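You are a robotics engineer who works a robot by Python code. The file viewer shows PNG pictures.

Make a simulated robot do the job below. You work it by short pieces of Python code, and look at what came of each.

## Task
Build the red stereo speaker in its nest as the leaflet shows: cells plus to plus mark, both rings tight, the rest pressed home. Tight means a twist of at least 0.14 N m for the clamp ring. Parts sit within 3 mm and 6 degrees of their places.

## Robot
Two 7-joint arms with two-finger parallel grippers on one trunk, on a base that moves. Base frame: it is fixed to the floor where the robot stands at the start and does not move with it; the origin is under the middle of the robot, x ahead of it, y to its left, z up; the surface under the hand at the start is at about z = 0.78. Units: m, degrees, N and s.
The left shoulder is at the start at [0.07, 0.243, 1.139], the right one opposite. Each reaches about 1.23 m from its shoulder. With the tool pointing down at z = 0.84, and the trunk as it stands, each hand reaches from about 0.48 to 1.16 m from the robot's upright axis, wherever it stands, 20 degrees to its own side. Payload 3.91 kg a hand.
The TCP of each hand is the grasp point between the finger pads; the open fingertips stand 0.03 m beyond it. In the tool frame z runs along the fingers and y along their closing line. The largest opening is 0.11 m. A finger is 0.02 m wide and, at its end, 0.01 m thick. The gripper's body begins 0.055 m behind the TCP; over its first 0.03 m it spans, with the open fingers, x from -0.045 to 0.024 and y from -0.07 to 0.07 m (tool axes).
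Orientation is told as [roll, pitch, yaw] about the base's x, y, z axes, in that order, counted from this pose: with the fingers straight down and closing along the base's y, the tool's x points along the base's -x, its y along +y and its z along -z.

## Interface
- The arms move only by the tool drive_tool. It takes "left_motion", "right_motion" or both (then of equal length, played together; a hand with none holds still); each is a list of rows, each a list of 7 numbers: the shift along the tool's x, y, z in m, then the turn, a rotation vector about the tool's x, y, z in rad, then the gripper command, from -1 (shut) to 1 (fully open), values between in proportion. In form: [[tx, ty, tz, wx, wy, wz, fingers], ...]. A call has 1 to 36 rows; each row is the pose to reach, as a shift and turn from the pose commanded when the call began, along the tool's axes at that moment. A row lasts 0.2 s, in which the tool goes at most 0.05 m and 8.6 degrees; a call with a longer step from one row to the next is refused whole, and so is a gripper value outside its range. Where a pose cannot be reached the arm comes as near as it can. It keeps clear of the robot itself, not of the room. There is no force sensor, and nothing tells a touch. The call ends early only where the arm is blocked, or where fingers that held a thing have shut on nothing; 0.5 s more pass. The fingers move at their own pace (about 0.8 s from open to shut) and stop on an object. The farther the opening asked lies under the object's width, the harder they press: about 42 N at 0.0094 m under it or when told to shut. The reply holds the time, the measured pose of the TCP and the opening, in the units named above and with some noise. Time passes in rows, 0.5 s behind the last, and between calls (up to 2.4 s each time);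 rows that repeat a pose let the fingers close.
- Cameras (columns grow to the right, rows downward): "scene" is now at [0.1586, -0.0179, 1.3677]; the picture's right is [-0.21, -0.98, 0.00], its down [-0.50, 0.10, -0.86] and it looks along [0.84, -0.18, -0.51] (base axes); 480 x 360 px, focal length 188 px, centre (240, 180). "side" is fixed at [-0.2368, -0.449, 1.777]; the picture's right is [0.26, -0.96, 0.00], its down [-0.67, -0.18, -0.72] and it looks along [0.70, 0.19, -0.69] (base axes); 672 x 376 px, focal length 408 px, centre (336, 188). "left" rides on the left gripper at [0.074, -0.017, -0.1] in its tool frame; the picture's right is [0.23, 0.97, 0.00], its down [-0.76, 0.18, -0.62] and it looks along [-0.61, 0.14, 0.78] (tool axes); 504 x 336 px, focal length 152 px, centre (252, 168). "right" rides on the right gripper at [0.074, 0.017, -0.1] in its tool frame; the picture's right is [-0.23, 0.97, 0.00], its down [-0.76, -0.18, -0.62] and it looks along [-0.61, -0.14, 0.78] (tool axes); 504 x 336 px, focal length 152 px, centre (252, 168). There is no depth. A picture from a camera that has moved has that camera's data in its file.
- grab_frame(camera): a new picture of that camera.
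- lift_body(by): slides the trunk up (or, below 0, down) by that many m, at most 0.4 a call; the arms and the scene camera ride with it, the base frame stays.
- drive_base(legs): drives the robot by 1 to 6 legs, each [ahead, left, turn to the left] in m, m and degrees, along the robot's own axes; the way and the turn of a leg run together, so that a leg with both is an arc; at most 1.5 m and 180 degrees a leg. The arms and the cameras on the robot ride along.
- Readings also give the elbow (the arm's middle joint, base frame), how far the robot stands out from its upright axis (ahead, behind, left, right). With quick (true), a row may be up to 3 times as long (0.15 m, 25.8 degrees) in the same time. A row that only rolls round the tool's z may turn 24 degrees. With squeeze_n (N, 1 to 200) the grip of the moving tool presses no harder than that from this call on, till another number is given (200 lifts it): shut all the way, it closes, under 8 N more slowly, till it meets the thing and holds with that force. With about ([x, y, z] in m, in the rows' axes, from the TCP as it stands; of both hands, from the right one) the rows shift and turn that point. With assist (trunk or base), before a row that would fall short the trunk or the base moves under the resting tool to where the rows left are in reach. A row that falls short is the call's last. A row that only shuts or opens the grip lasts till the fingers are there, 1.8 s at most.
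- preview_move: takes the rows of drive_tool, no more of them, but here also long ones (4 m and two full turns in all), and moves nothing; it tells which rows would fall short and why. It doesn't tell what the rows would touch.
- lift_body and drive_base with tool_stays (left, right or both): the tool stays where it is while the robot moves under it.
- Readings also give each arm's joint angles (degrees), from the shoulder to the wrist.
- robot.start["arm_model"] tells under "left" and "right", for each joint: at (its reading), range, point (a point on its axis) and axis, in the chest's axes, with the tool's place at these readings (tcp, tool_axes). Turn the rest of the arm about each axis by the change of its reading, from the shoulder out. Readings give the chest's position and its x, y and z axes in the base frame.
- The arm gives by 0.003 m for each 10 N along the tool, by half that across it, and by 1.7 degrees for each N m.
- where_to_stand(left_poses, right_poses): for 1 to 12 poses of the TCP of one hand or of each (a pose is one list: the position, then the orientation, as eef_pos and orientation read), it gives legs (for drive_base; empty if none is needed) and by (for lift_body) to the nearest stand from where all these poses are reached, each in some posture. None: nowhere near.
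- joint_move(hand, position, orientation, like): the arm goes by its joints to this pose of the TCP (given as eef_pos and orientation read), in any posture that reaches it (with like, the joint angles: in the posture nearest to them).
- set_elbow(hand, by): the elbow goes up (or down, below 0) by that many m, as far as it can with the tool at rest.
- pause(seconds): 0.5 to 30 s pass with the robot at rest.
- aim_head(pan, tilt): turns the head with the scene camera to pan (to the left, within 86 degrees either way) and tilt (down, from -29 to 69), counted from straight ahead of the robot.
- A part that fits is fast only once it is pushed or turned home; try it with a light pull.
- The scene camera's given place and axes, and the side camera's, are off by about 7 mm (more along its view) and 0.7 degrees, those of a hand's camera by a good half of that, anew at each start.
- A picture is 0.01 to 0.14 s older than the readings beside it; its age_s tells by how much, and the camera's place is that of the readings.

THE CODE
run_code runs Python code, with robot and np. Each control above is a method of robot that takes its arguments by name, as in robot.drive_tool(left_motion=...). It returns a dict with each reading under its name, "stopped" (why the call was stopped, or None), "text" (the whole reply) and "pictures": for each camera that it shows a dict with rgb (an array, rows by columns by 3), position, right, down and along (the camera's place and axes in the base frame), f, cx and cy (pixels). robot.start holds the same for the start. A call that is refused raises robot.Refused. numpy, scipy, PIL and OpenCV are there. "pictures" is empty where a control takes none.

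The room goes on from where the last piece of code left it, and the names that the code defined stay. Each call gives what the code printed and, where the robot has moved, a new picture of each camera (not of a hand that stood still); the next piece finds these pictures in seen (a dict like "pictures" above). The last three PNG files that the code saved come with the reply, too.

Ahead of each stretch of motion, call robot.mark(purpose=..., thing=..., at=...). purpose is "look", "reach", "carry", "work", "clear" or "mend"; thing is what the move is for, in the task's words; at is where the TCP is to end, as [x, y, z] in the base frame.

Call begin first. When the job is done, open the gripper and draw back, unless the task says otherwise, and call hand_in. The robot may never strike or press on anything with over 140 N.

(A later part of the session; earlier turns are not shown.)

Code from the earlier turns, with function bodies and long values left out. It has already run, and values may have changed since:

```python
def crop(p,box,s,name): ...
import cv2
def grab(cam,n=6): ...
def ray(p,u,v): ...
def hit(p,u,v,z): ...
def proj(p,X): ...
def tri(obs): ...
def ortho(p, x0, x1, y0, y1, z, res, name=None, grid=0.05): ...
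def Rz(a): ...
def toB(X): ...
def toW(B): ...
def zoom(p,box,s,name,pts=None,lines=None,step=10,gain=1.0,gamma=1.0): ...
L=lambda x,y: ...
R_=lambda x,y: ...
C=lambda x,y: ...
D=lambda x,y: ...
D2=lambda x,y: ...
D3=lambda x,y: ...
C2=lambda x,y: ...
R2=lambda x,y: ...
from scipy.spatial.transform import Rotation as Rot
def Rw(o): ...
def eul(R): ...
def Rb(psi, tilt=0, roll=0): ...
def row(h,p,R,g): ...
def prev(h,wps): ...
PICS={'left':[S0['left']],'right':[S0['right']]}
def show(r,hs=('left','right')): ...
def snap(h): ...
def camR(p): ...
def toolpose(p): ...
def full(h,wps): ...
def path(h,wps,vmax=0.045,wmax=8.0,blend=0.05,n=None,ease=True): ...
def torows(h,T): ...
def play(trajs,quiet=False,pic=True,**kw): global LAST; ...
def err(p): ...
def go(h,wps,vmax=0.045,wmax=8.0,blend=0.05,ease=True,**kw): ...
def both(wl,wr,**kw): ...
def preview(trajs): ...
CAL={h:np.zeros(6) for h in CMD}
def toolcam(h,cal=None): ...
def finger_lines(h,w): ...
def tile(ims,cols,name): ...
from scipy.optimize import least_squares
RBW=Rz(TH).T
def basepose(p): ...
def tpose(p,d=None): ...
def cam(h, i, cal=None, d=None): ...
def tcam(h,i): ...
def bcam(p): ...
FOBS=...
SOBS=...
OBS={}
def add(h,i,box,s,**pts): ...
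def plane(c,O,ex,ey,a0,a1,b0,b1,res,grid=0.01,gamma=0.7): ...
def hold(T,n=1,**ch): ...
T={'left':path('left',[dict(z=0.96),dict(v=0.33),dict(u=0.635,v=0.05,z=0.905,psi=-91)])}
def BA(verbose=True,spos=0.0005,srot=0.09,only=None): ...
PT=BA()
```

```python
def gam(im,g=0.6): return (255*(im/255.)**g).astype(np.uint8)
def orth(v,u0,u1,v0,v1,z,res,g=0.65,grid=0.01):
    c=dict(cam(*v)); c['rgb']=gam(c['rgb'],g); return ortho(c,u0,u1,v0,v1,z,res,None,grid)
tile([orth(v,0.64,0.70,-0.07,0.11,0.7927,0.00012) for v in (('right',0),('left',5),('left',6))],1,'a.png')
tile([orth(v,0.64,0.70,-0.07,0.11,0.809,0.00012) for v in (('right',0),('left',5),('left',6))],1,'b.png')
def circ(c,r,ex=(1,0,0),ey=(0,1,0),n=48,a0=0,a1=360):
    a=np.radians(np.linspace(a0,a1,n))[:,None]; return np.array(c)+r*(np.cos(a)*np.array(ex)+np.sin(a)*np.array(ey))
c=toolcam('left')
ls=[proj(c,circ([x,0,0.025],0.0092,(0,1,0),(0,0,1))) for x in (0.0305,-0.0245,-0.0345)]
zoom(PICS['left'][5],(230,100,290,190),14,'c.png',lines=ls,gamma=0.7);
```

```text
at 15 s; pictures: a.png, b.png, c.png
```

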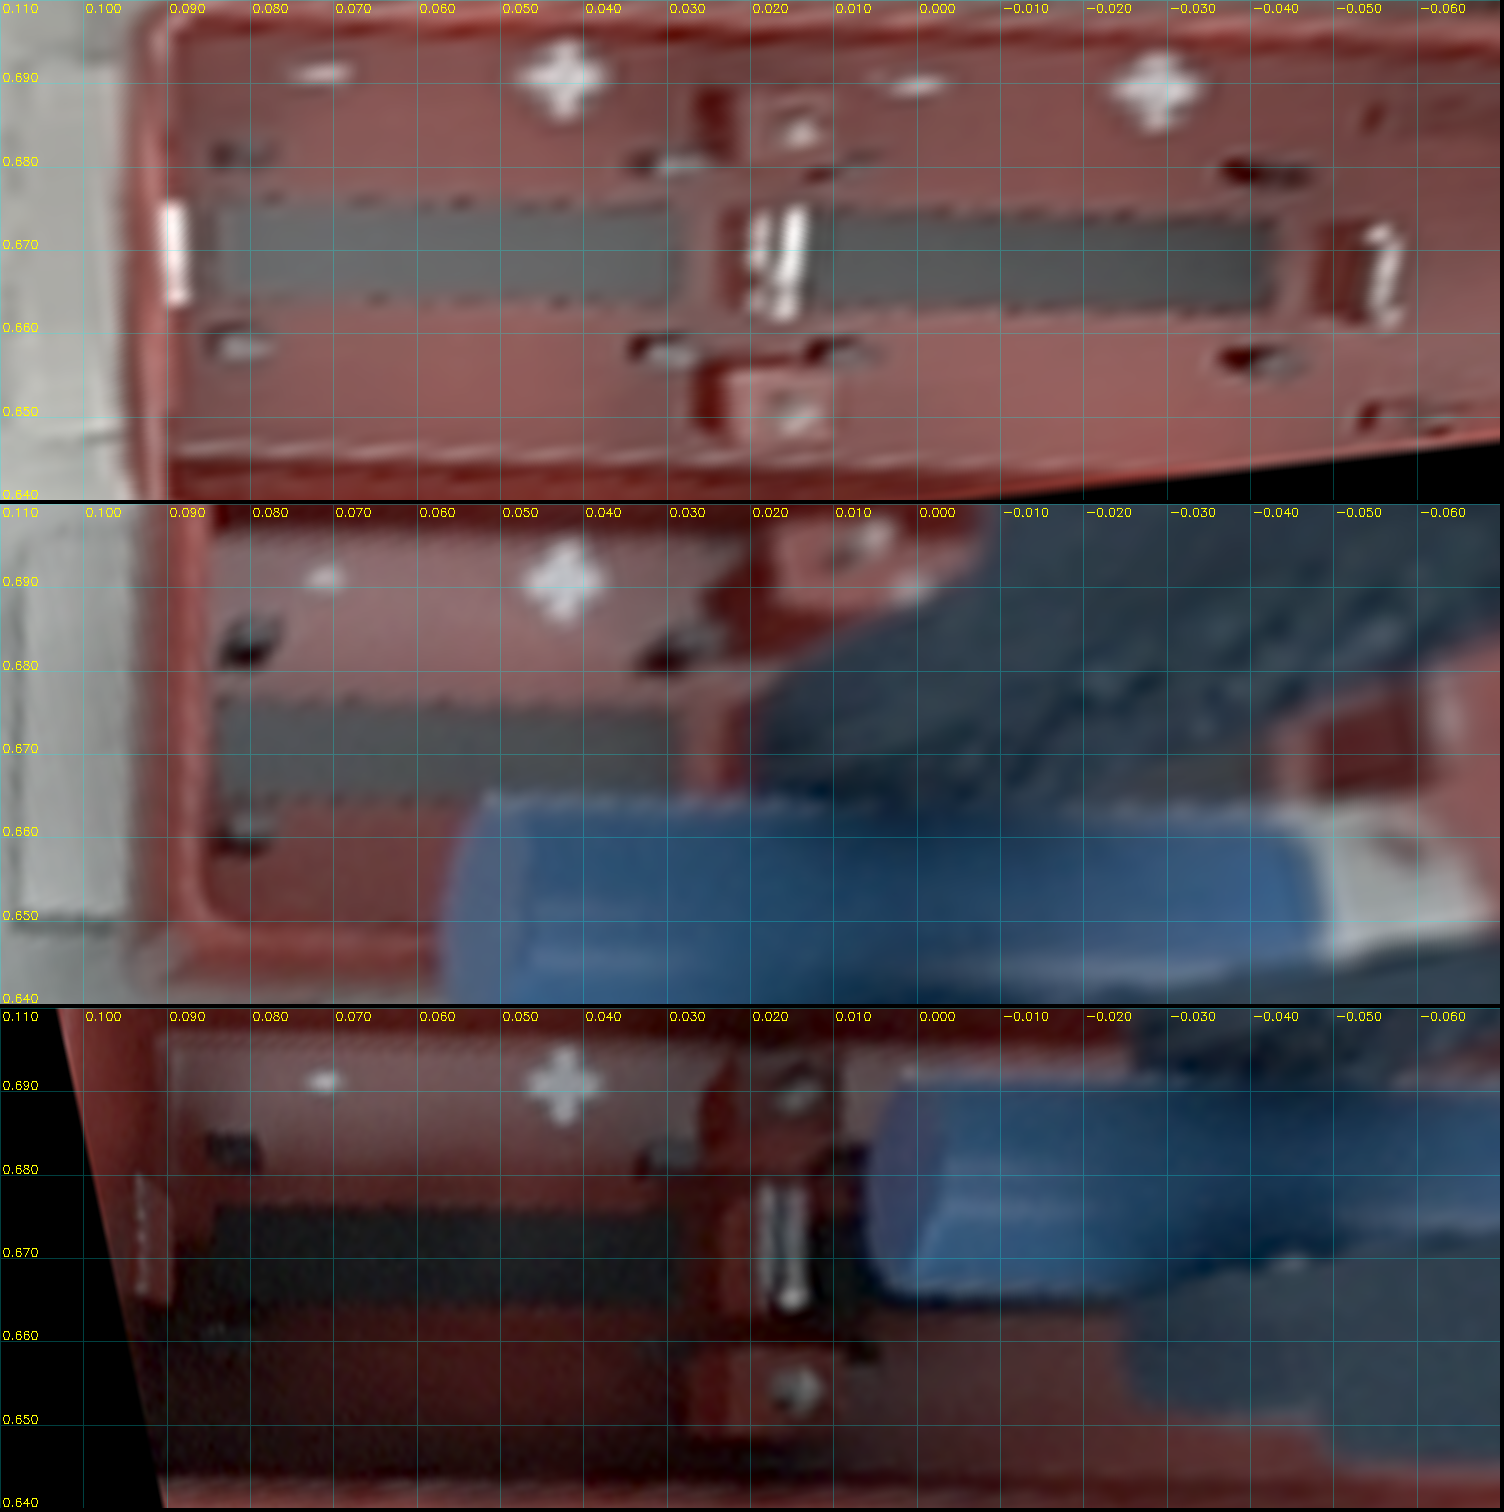

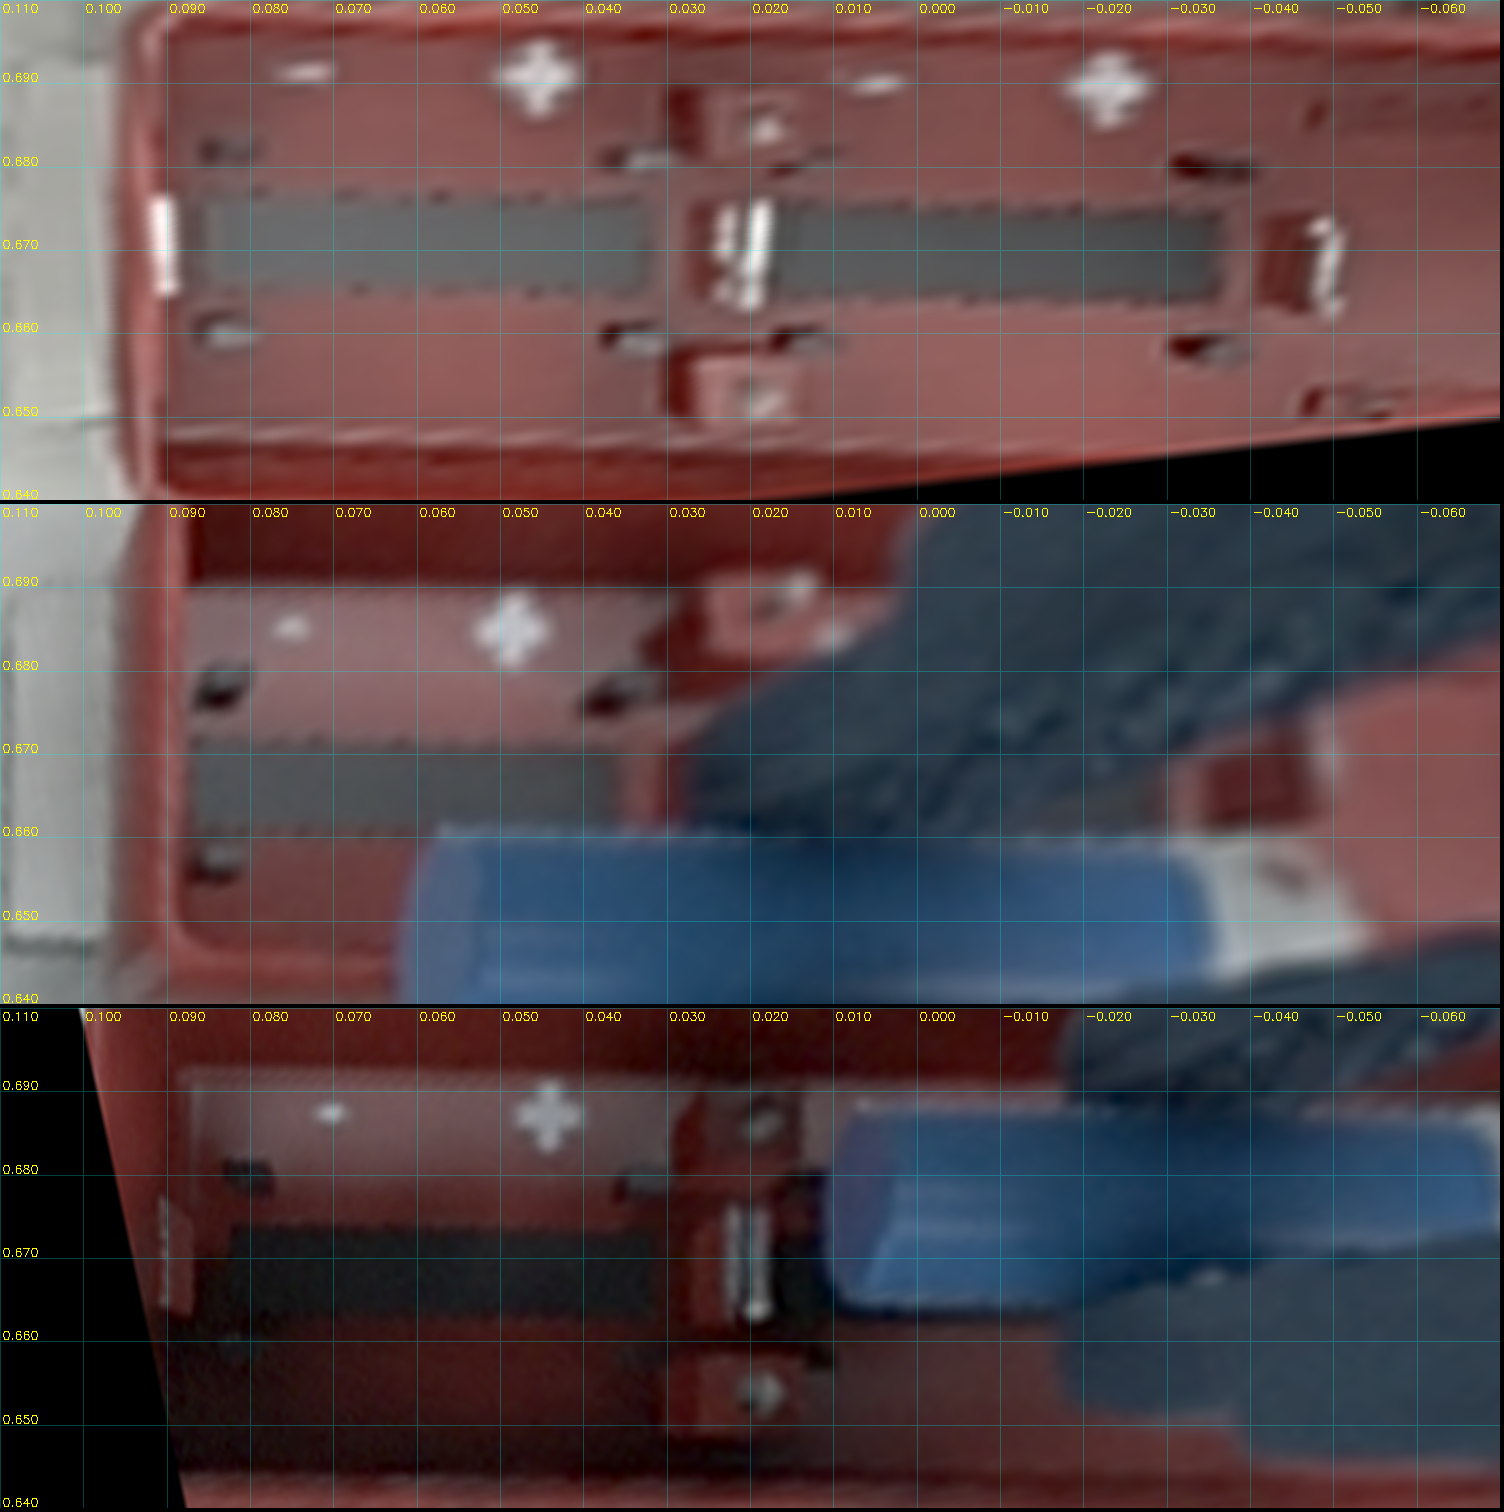

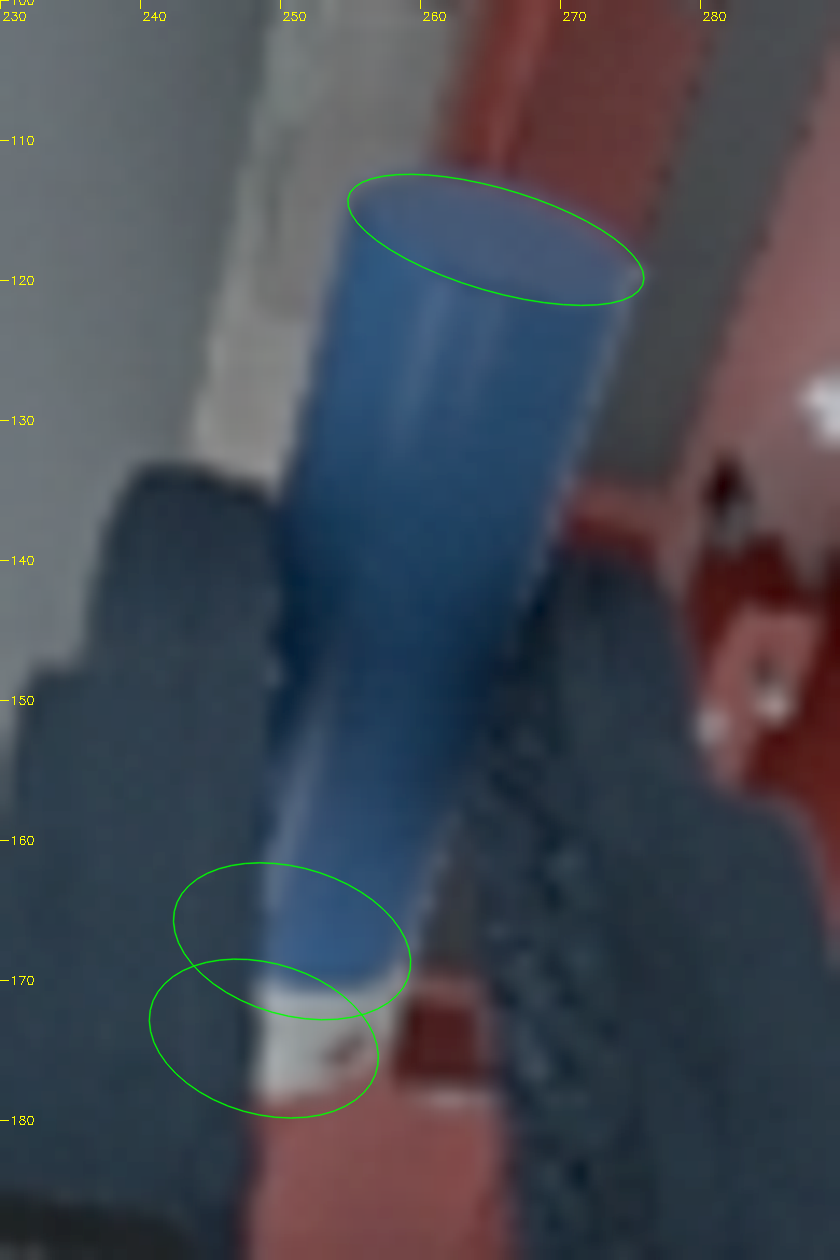

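```python
r=go('left',[dict(u=0.6691,v=-0.0130,z=0.862,psi=-91.1),dict(z=0.8445)],vmax=0.02)
tile([orth(('left',-1),0.635,0.705,-0.07,0.11,z,0.00012,0.55) for z in (0.7927,0.808)],1,'a.png')
zoom(PICS['left'][-1],(210,40,320,190),8,'b.png',gamma=0.6);
```

```text
{"left joints allow a turn about the tool's z of": [170.0, -180.0]}
t 16.0 stopped: None
  left B [ 0.6696 -0.0121  0.8425] ori [-0.2, 0.0, -110.6] w 0.017 err mm [ 0.5  0.9 -2. ] deg [0.  0.2 0. ] q [76.3, 3.7, -88.6, 106.2, 76.4, -94.1, -3.7] elb [0.603 0.484 1.012]
left pic 7
   cam-based TCP [ 0.6695 -0.012   0.8432] err mm [ 0.36  1.05 -1.28] deg [0.05 0.06 0.05] w 0.017
at 16 s; pictures: scene, left, side, a.png, b.png
```

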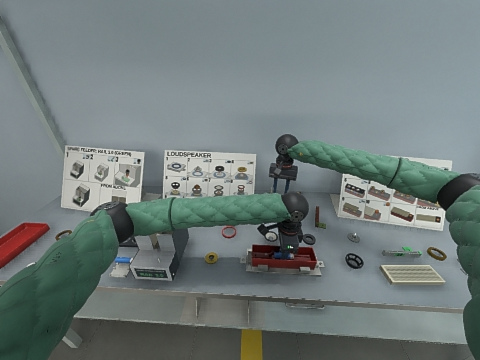

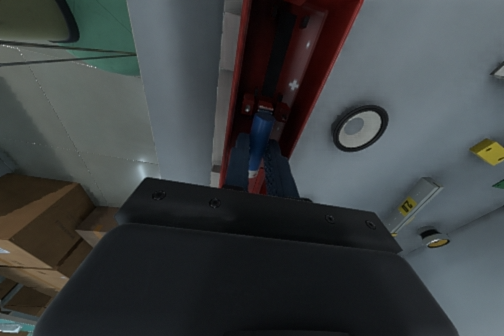

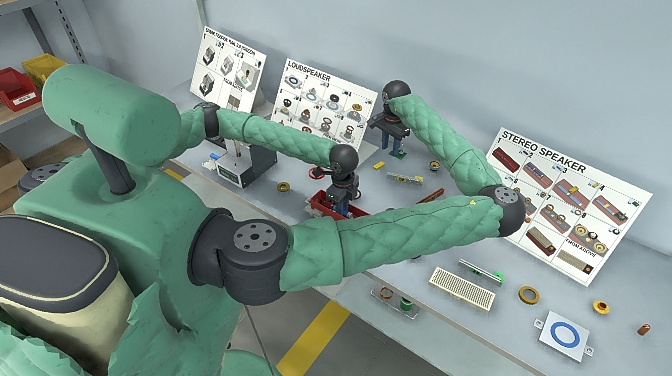

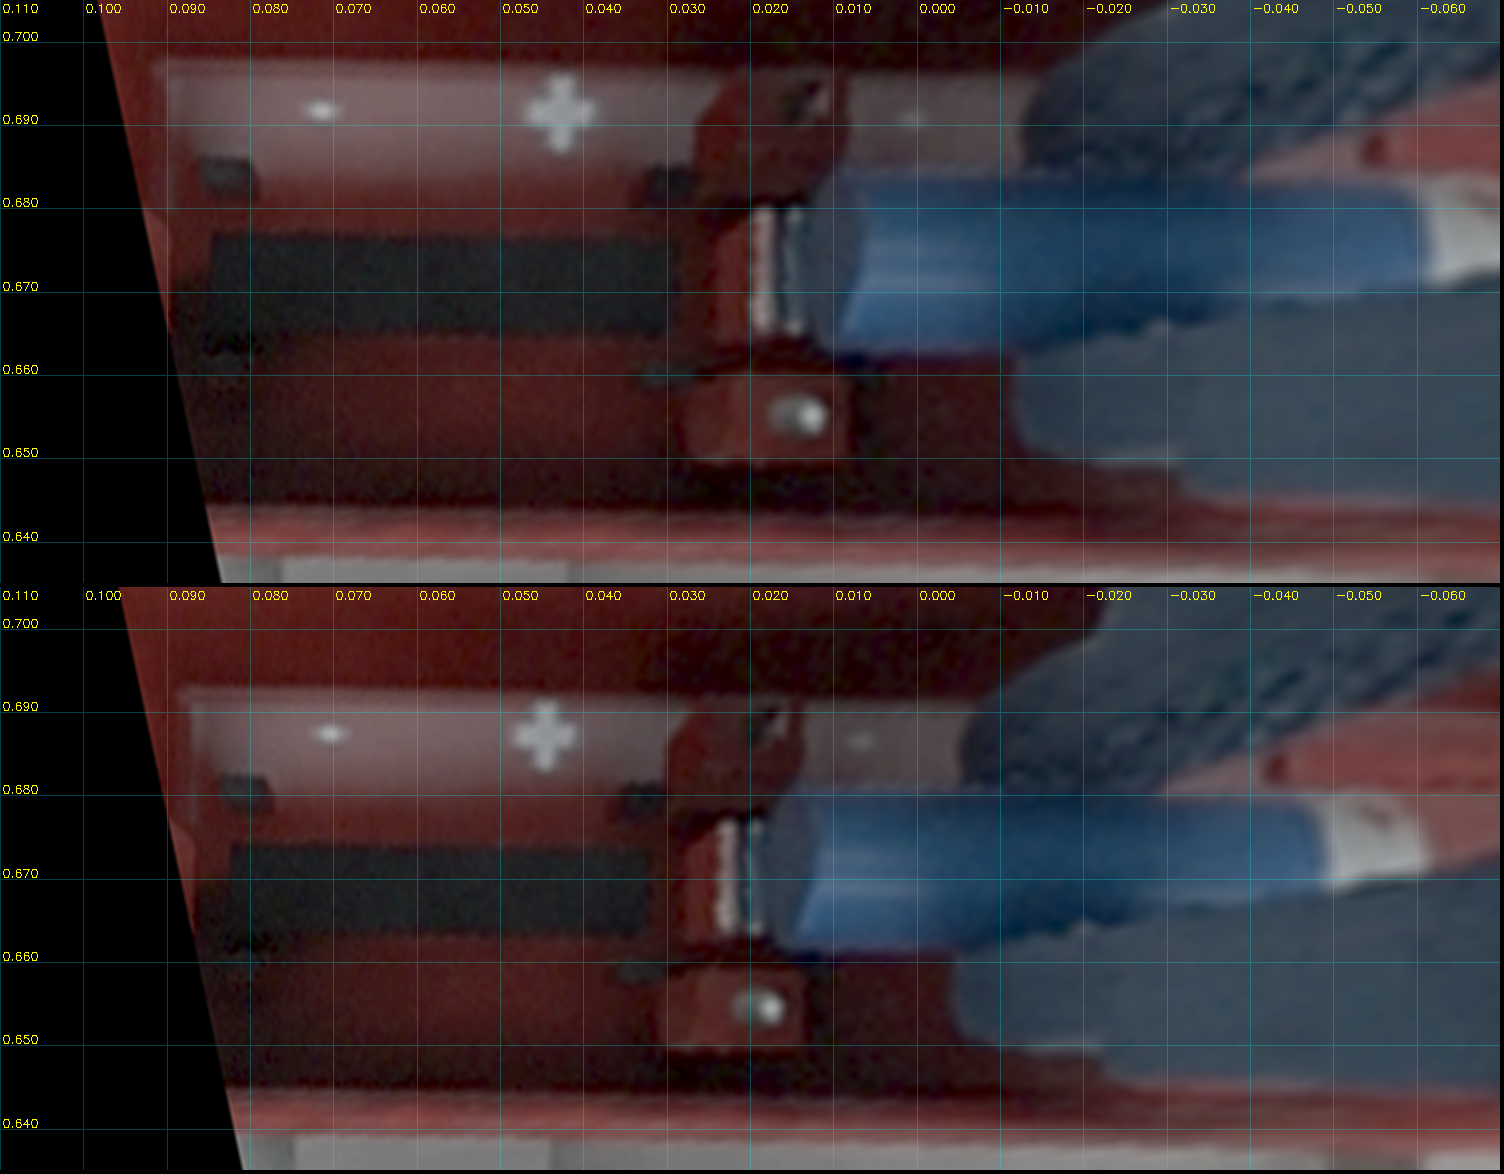

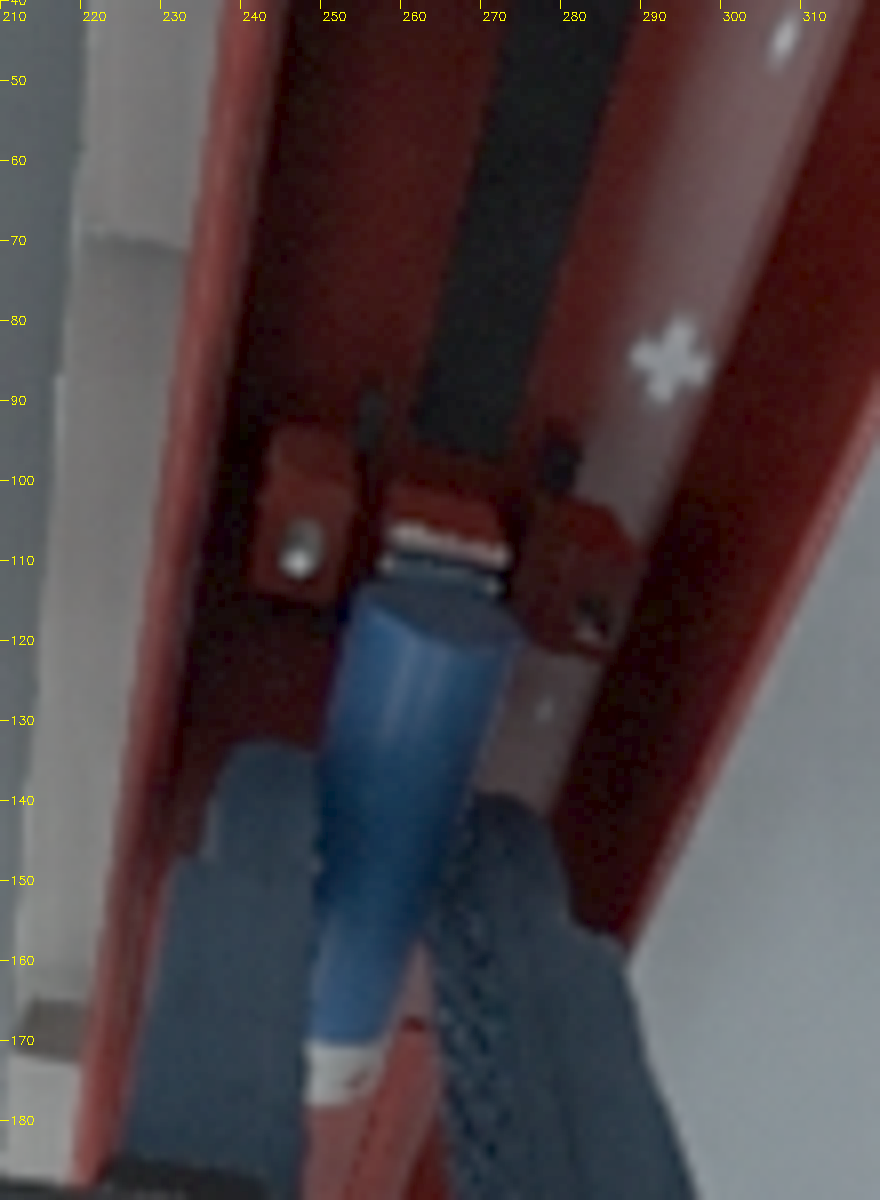

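```python
add('left',7,(210,40),8,plus1=(671,360),minus1=(784,38),pinF=(297,564))
robot.mark(purpose='work',thing='cell',at=list(toW([0.669,-0.013,0.8275])))
r=go('left',[dict(z=0.8235)],vmax=0.005)
PICS['left'][-1]['contact']=True
tile([zoom(PICS['left'][i],(210,60,320,190),7,None,gamma=0.6,lines=ls[:2]) for i in (-2,-1)],2,'a.png')
```

```text
{"left joints allow a turn about the tool's z of": [170.0, -180.0]}
t 17.5 stopped: None
  left B [ 0.6683 -0.0128  0.8313] ori [0.0, 0.0, -110.6] w 0.017 err mm [-0.8  0.2  7.8] deg [0. 0. 0.] q [75.5, 3.7, -89.4, 105.8, 75.4, -93.5, -4.0] elb [0.596 0.484 1.003]
left pic 8
   cam-based TCP [ 0.6682 -0.0123  0.8311] err mm [-0.9   0.69  7.56] deg [ 0.19 -0.03  0.02] w 0.017
at 18 s; pictures: scene, left, side, a.png
```

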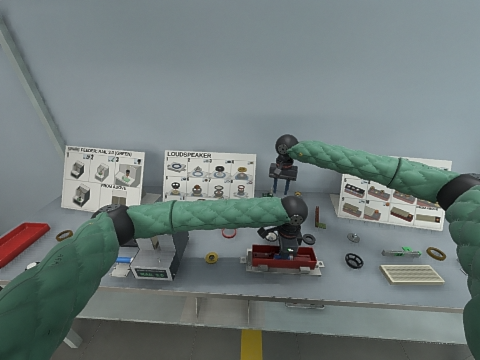

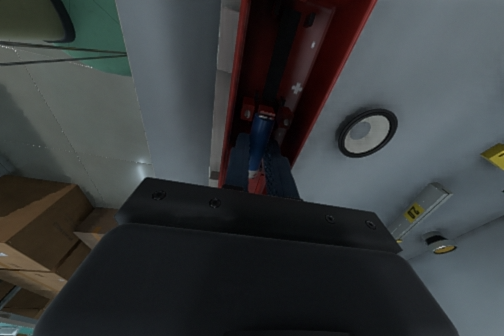

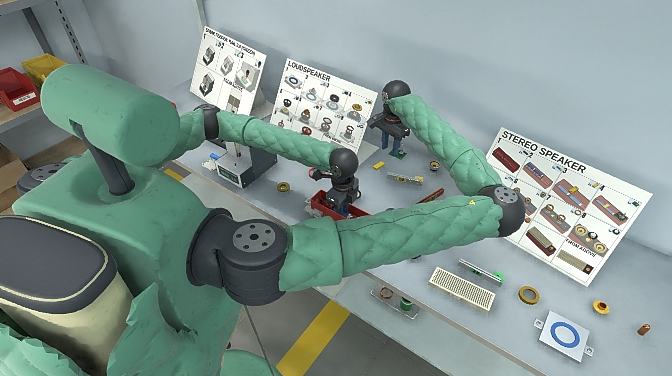

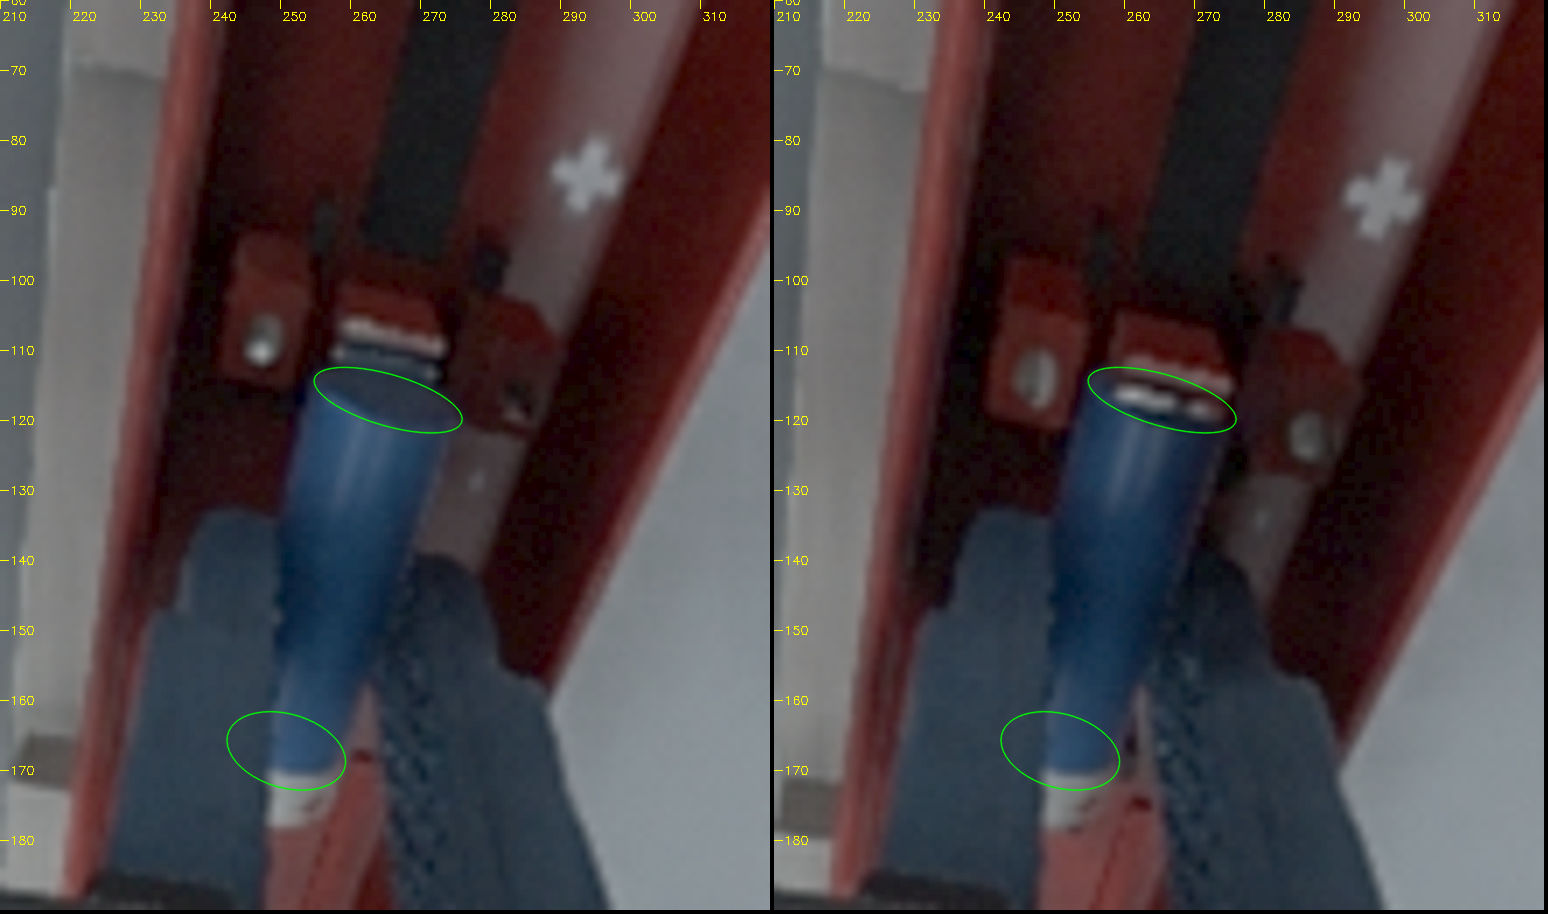

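```python
r=go('left',[dict(z=0.8185)],vmax=0.003,ease=False)
PICS['left'][-1]['contact']=True
tile([zoom(PICS['left'][i],(210,60,320,190),7,None,gamma=0.6,lines=ls[:2]) for i in (-2,-1)],2,'a.png')
```

```text
{"left joints allow a turn about the tool's z of": [170.0, -180.0]}
t 18.1 stopped: None
  left B [ 0.6684 -0.0129  0.8312] ori [0.0, 0.0, -110.6] w 0.017 err mm [-0.7  0.1 12.7] deg [0. 0. 0.] q [75.8, 3.6, -89.7, 105.6, 75.6, -93.0, -4.0] elb [0.598 0.486 1.008]
left pic 9
   cam-based TCP [ 0.6682 -0.0123  0.8309] err mm [-0.93  0.66 12.44] deg [ 0.14 -0.09  0.01] w 0.017
at 18 s; pictures: scene, side, a.png
```

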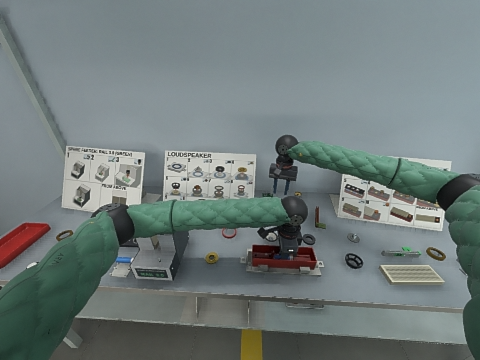

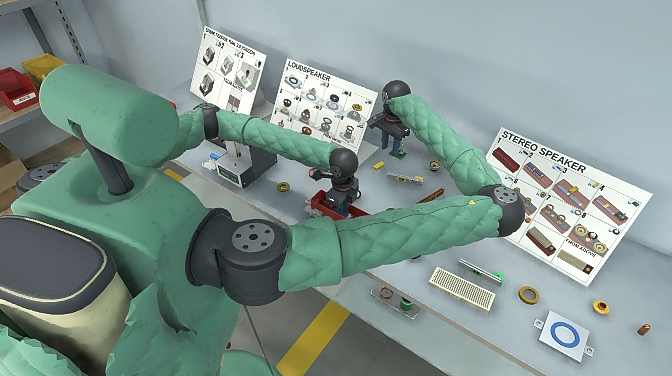

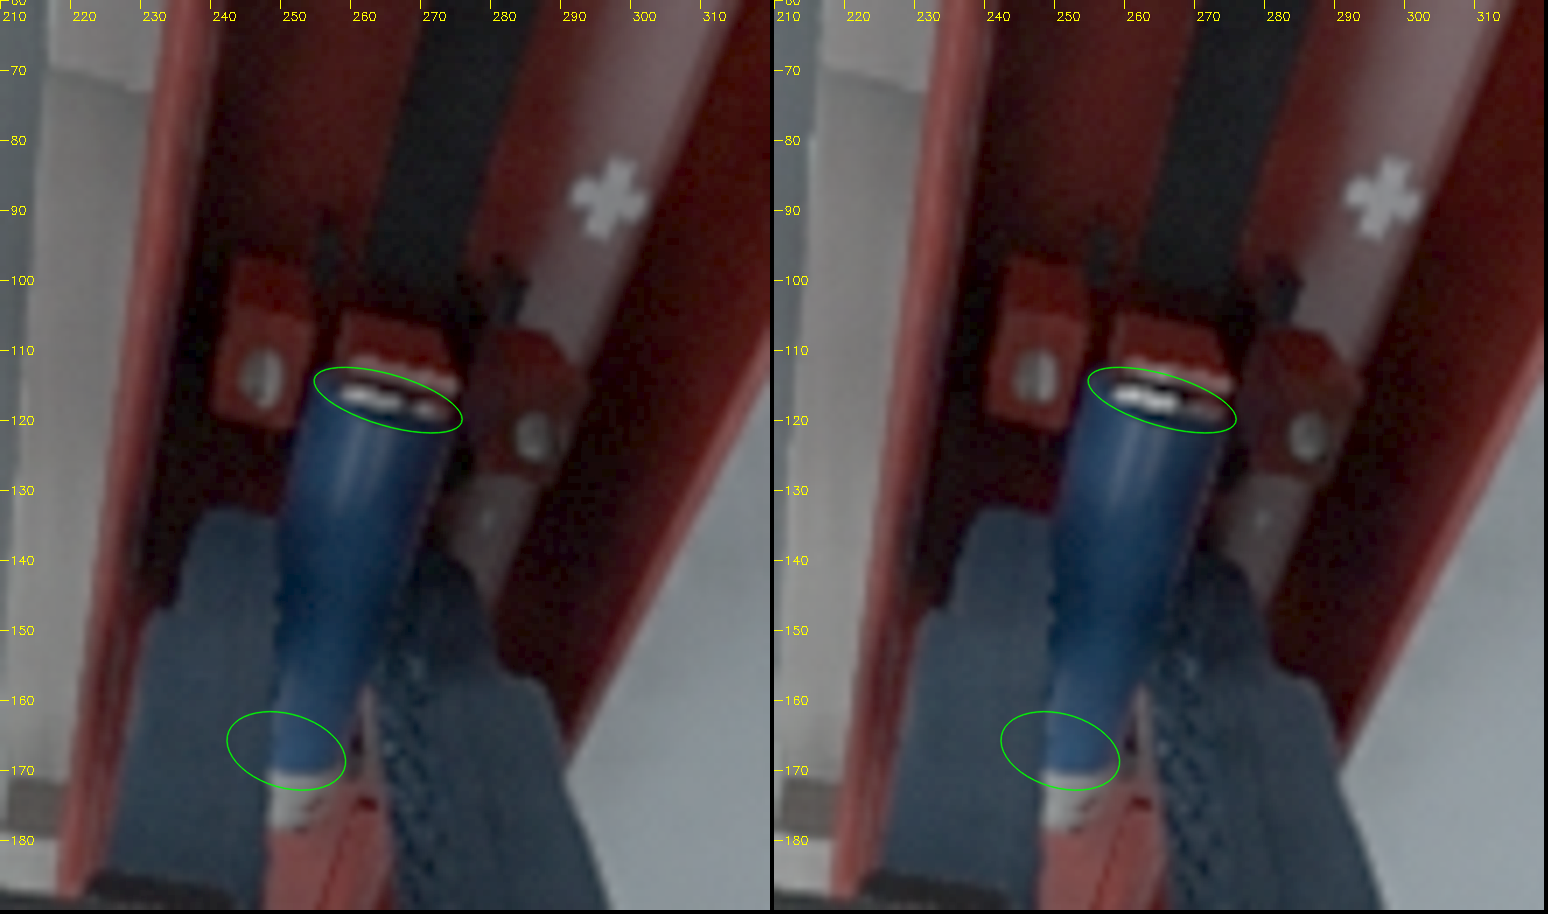

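```python
def relmove(h,i,j,z=0.79,excl=((215,105,305,205),),rot=False):
    a,b=[cv2.GaussianBlur(cv2.cvtColor(gam(PICS[h][k]['rgb'],0.7),cv2.COLOR_RGB2GRAY).astype(np.float32),(0,0),0.7) for k in (i,j)]
    m=np.zeros(a.shape,np.uint8); m[4:172,4:-4]=255; m[4:260,440:-4]=255; m[4:260,4:80]=255
    for x0,y0,x1,y1 in excl: m[y0:y1,x0:x1]=0
    b*=a[m>0].mean()/b[m>0].mean()
    a,b=[np.clip(x,0,255).astype(np.uint8) for x in (a,b)]
    c=cam(h,i)
    q=cv2.goodFeaturesToTrack(a,150,0.01,6,mask=m)
    q2,s,_=cv2.calcOpticalFlowPyrLK(a,b,q,None,winSize=(13,13),maxLevel=2)
    q=q[:,0]+.5;q2=q2[:,0]+.5
    X=np.array([hit(c,*u,z) for u in q]); ok=(s[:,0]>0)&(X[:,0]>0.57)&(np.linalg.norm(X-c['position'],axis=1)<0.42)&((X-c['position'])@c['along']>0)
    f=lambda t:(proj(c,X[ok]-t)-q2[ok]).ravel()
    o=least_squares(f,np.zeros(3),loss='cauchy',f_scale=0.2,x_scale=1e-3)
    print('   seen move mm',(o.x*1000).round(2),'n',ok.sum(),'med res',np.median(abs(o.fun)).round(2)); return o.x
relmove('left',8,9)
r=go('left',[dict(z=0.8338)],vmax=0.008,ease=False)
PICS['left'][-1]['contact']=True
relmove('left',-2,-1)
tile([zoom(PICS['left'][i],(210,60,320,190),7,None,gamma=0.6,lines=ls[:2]) for i in (-2,-1)],2,'a.png')
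```

```text
seen move mm [ 0.04 -0.07  0.06] n 76 med res 0.1
{"left joints allow a turn about the tool's z of": [170.0, -180.0]}
t 19.0 stopped: None
  left B [ 0.6666 -0.0145  0.8323] ori [-0.1, -0.1, -110.6] w 0.017 err mm [-2.5 -1.5 -1.5] deg [-0.1  0.1 -0. ] q [75.9, 3.8, -89.5, 106.1, 75.8, -93.3, -3.7] elb [0.598 0.484 1.009]
left pic 10
   cam-based TCP [ 0.668  -0.0128  0.8332] err mm [-1.1   0.23 -0.61] deg [0.08 0.01 0.08] w 0.017
   seen move mm [-0.31  0.2   1.69] n 75 med res 0.24
at 19 s; pictures: scene, side, a.png
```

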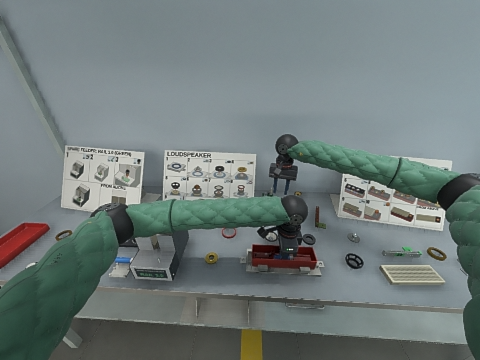

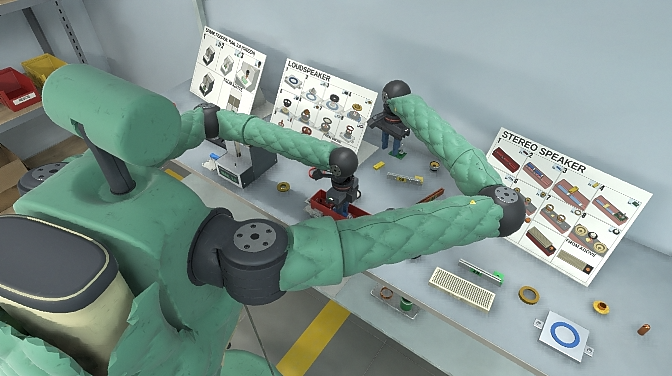

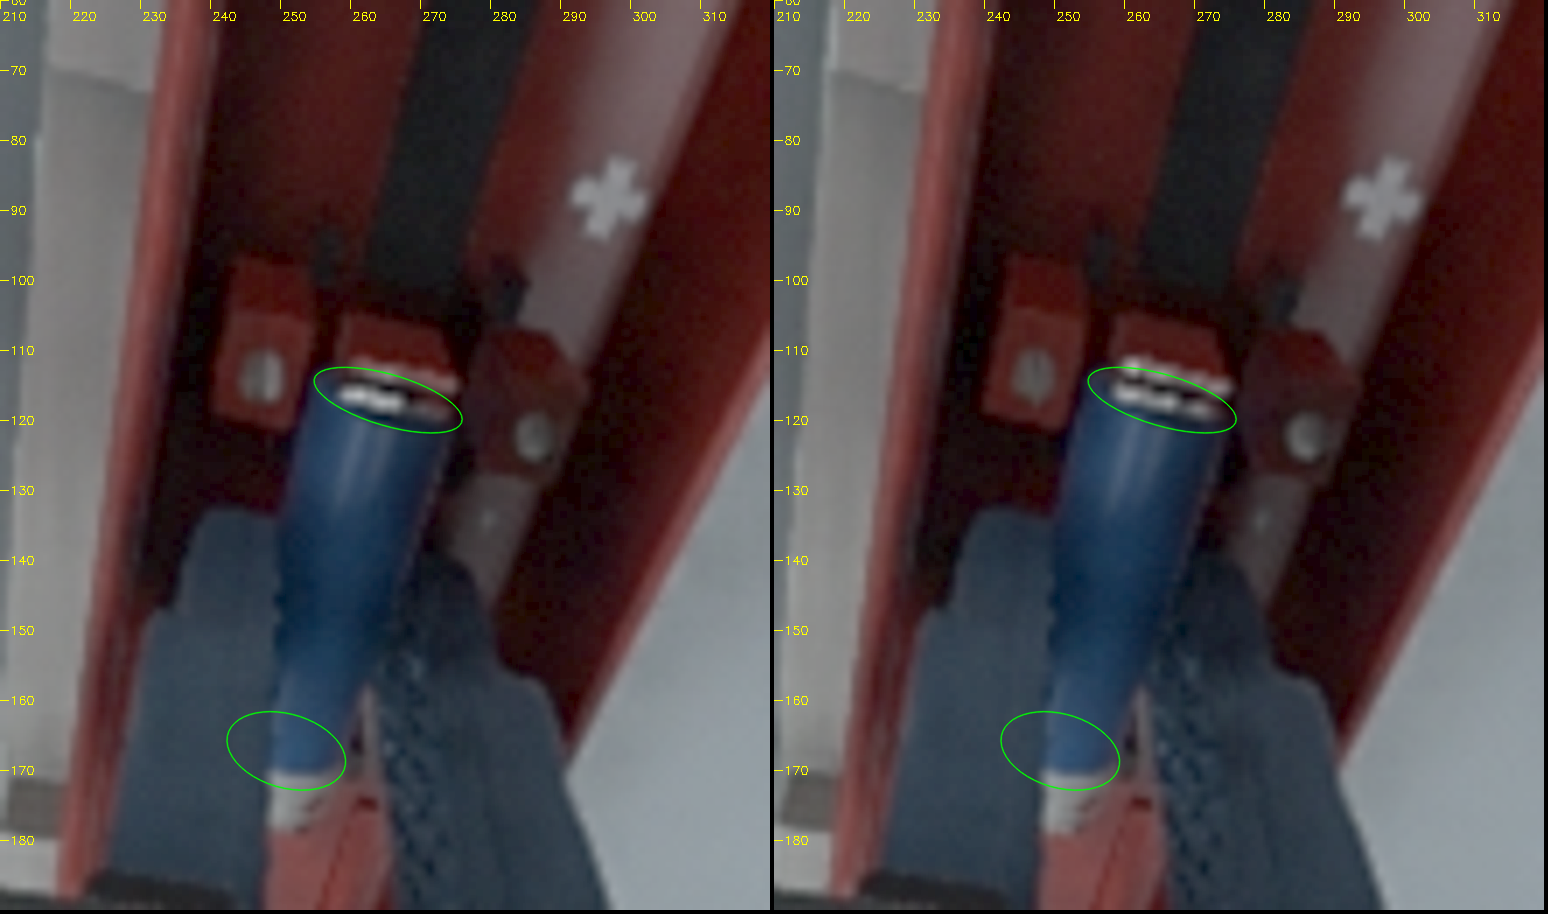

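```python
def track(h,i,j,pts,win=13):
    a,b=[cv2.GaussianBlur(cv2.cvtColor(gam(PICS[h][k]['rgb'],0.7),cv2.COLOR_RGB2GRAY),(0,0),0.7) for k in (i,j)]
    q=np.float32(pts).reshape(-1,1,2)-.5
    q2,s,_=cv2.calcOpticalFlowPyrLK(a,b,q,None,winSize=(win,win),maxLevel=1)
    return (q2-q)[:,0]
q=proj(cam('left',9),[PT['plus1'],PT['minus1'],PT['pinB'],PT['pinF']])
print('seen',track('left',9,10,q).round(2).tolist())
print('if the housing stayed',(proj(cam('left',9),np.array([PT['plus1'],PT['minus1'],PT['pinB'],PT['pinF']])-[-0.0003,0.0002,0.0017])-q).round(2).tolist())
def diff(h,i,j,name,box=(100,0,504,220),s=4):
    a,b=[gam(PICS[h][k]['rgb'],0.7).astype(float) for k in (i,j)]; b*=a.mean()/b.mean()
    return zoom(np.clip(128+4*(b-a),0,255).astype(np.uint8),box,s,name)
diff('left',9,10,'a.png');
```

```text
seen [[0.0, 0.019999999552965164], [-0.07000000029802322, 0.03999999910593033], [-0.25, 0.07000000029802322], [-0.46000000834465027, -0.03999999910593033]]
if the housing stayed [[-0.24, -0.09], [-0.5, 0.49], [-0.13, -0.54], [0.39, -0.48]]
at 19 s; pictures: a.png
```

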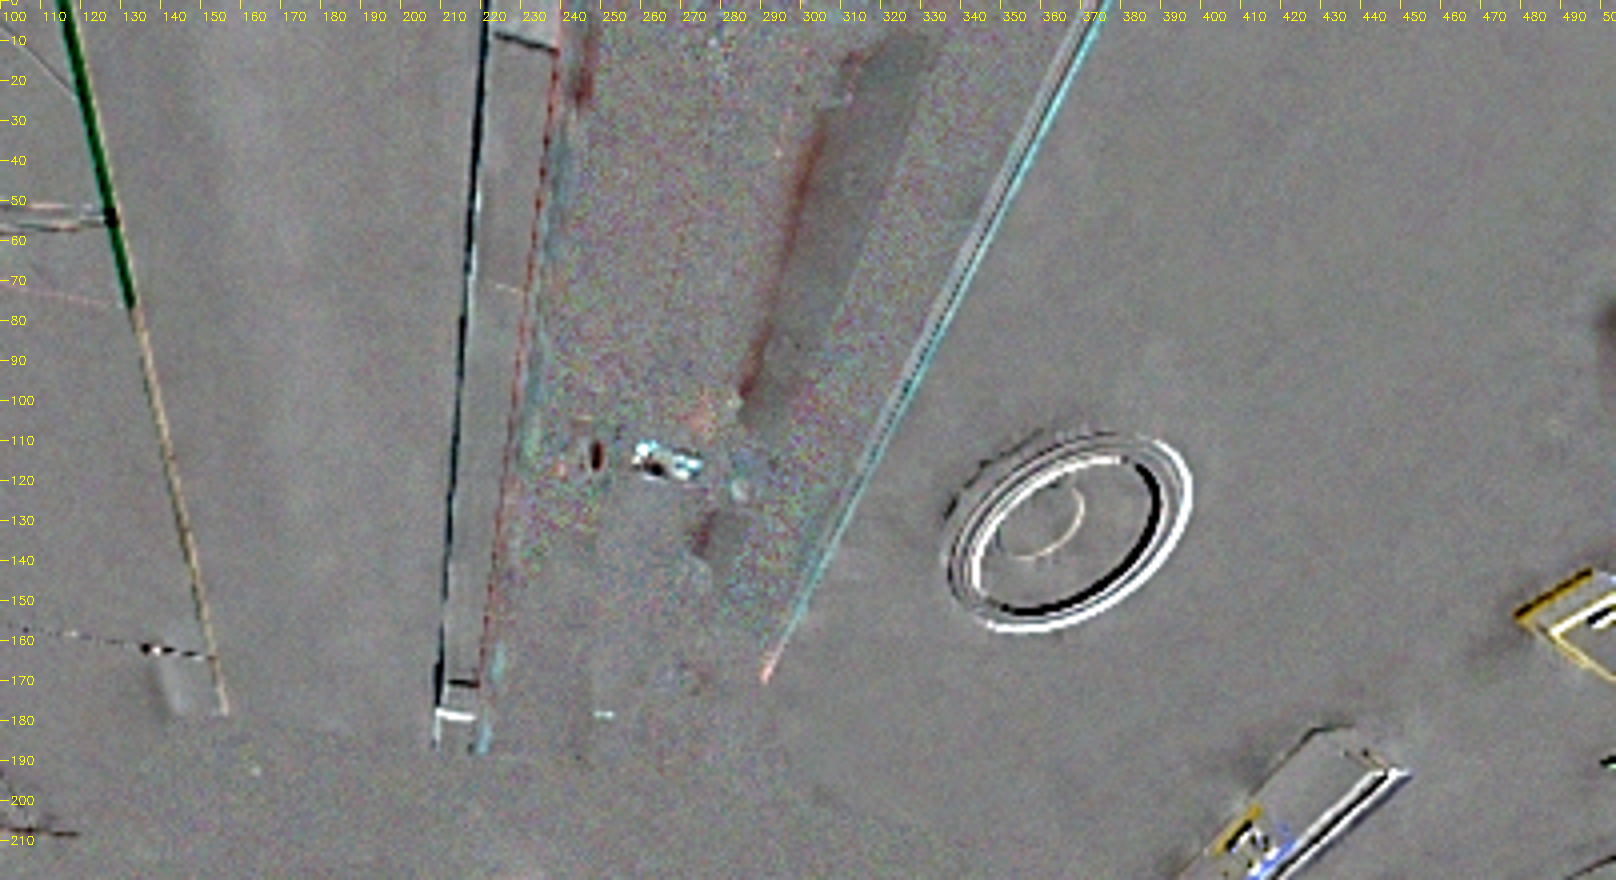

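```python
robot.mark(purpose='clear',thing='cell',at=list(toW([0.669,-0.013,0.88])))
T=path('left',[dict(z=0.8315)],vmax=0.008,ease=False)
r=play({'left':hold(T,1,w=0.0228)}); PICS['left'][-1]['contact']=True
robot.mark(purpose='reach',thing='second cell',at=list(toW([0.6438,0.537,0.8215])))
r=go('left',[dict(z=0.93),dict(u=0.60,v=0.30,z=0.965,psi=-90,w=0.034),dict(u=0.61,v=0.50),dict(u=0.6443,v=0.54,z=0.92),dict(v=0.537,z=0.845)],blend=0.06)
tile([orth(('left',i),0.57,0.67,0.48,0.59,0.796,0.00013) for i in (3,-1)],2,'a.png')
```

```text
{"left joints allow a turn about the tool's z of": [170.0, -180.0]}
t 20.7 stopped: None
  left B [ 0.668  -0.0126  0.8302] ori [-0.2, 0.0, -110.6] w 0.0227 err mm [-1.1  0.4 -1.3] deg [0.  0.2 0. ] q [75.8, 3.8, -89.6, 106.0, 75.7, -93.2, -3.8] elb [0.597 0.486 1.009]
left pic 11
   cam-based TCP [ 0.6683 -0.0109  0.8303] err mm [-0.76  2.07 -1.22] deg [0.08 0.07 0.12] w 0.0227
{"left joints allow a turn about the tool's z of": [120.0, -220.0]}
t 25.2 stopped: None
  left B [0.6432 0.539  0.8438] ori [0.2, 0.2, -109.7] w 0.0338 err mm [-1.1  2.  -1.2] deg [ 0.2 -0.2 -0.2] q [72.0, 60.1, -80.0, 120.5, 78.7, -89.3, -44.9] elb [0.258 0.863 1.054]
left pic 12
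   cam-based TCP [0.6434 0.538  0.8454] err mm [-0.93  1.03  0.36] deg [ 0.3  -0.17 -0.24] w 0.0338
at 25 s; pictures: scene, left, side, a.png
```

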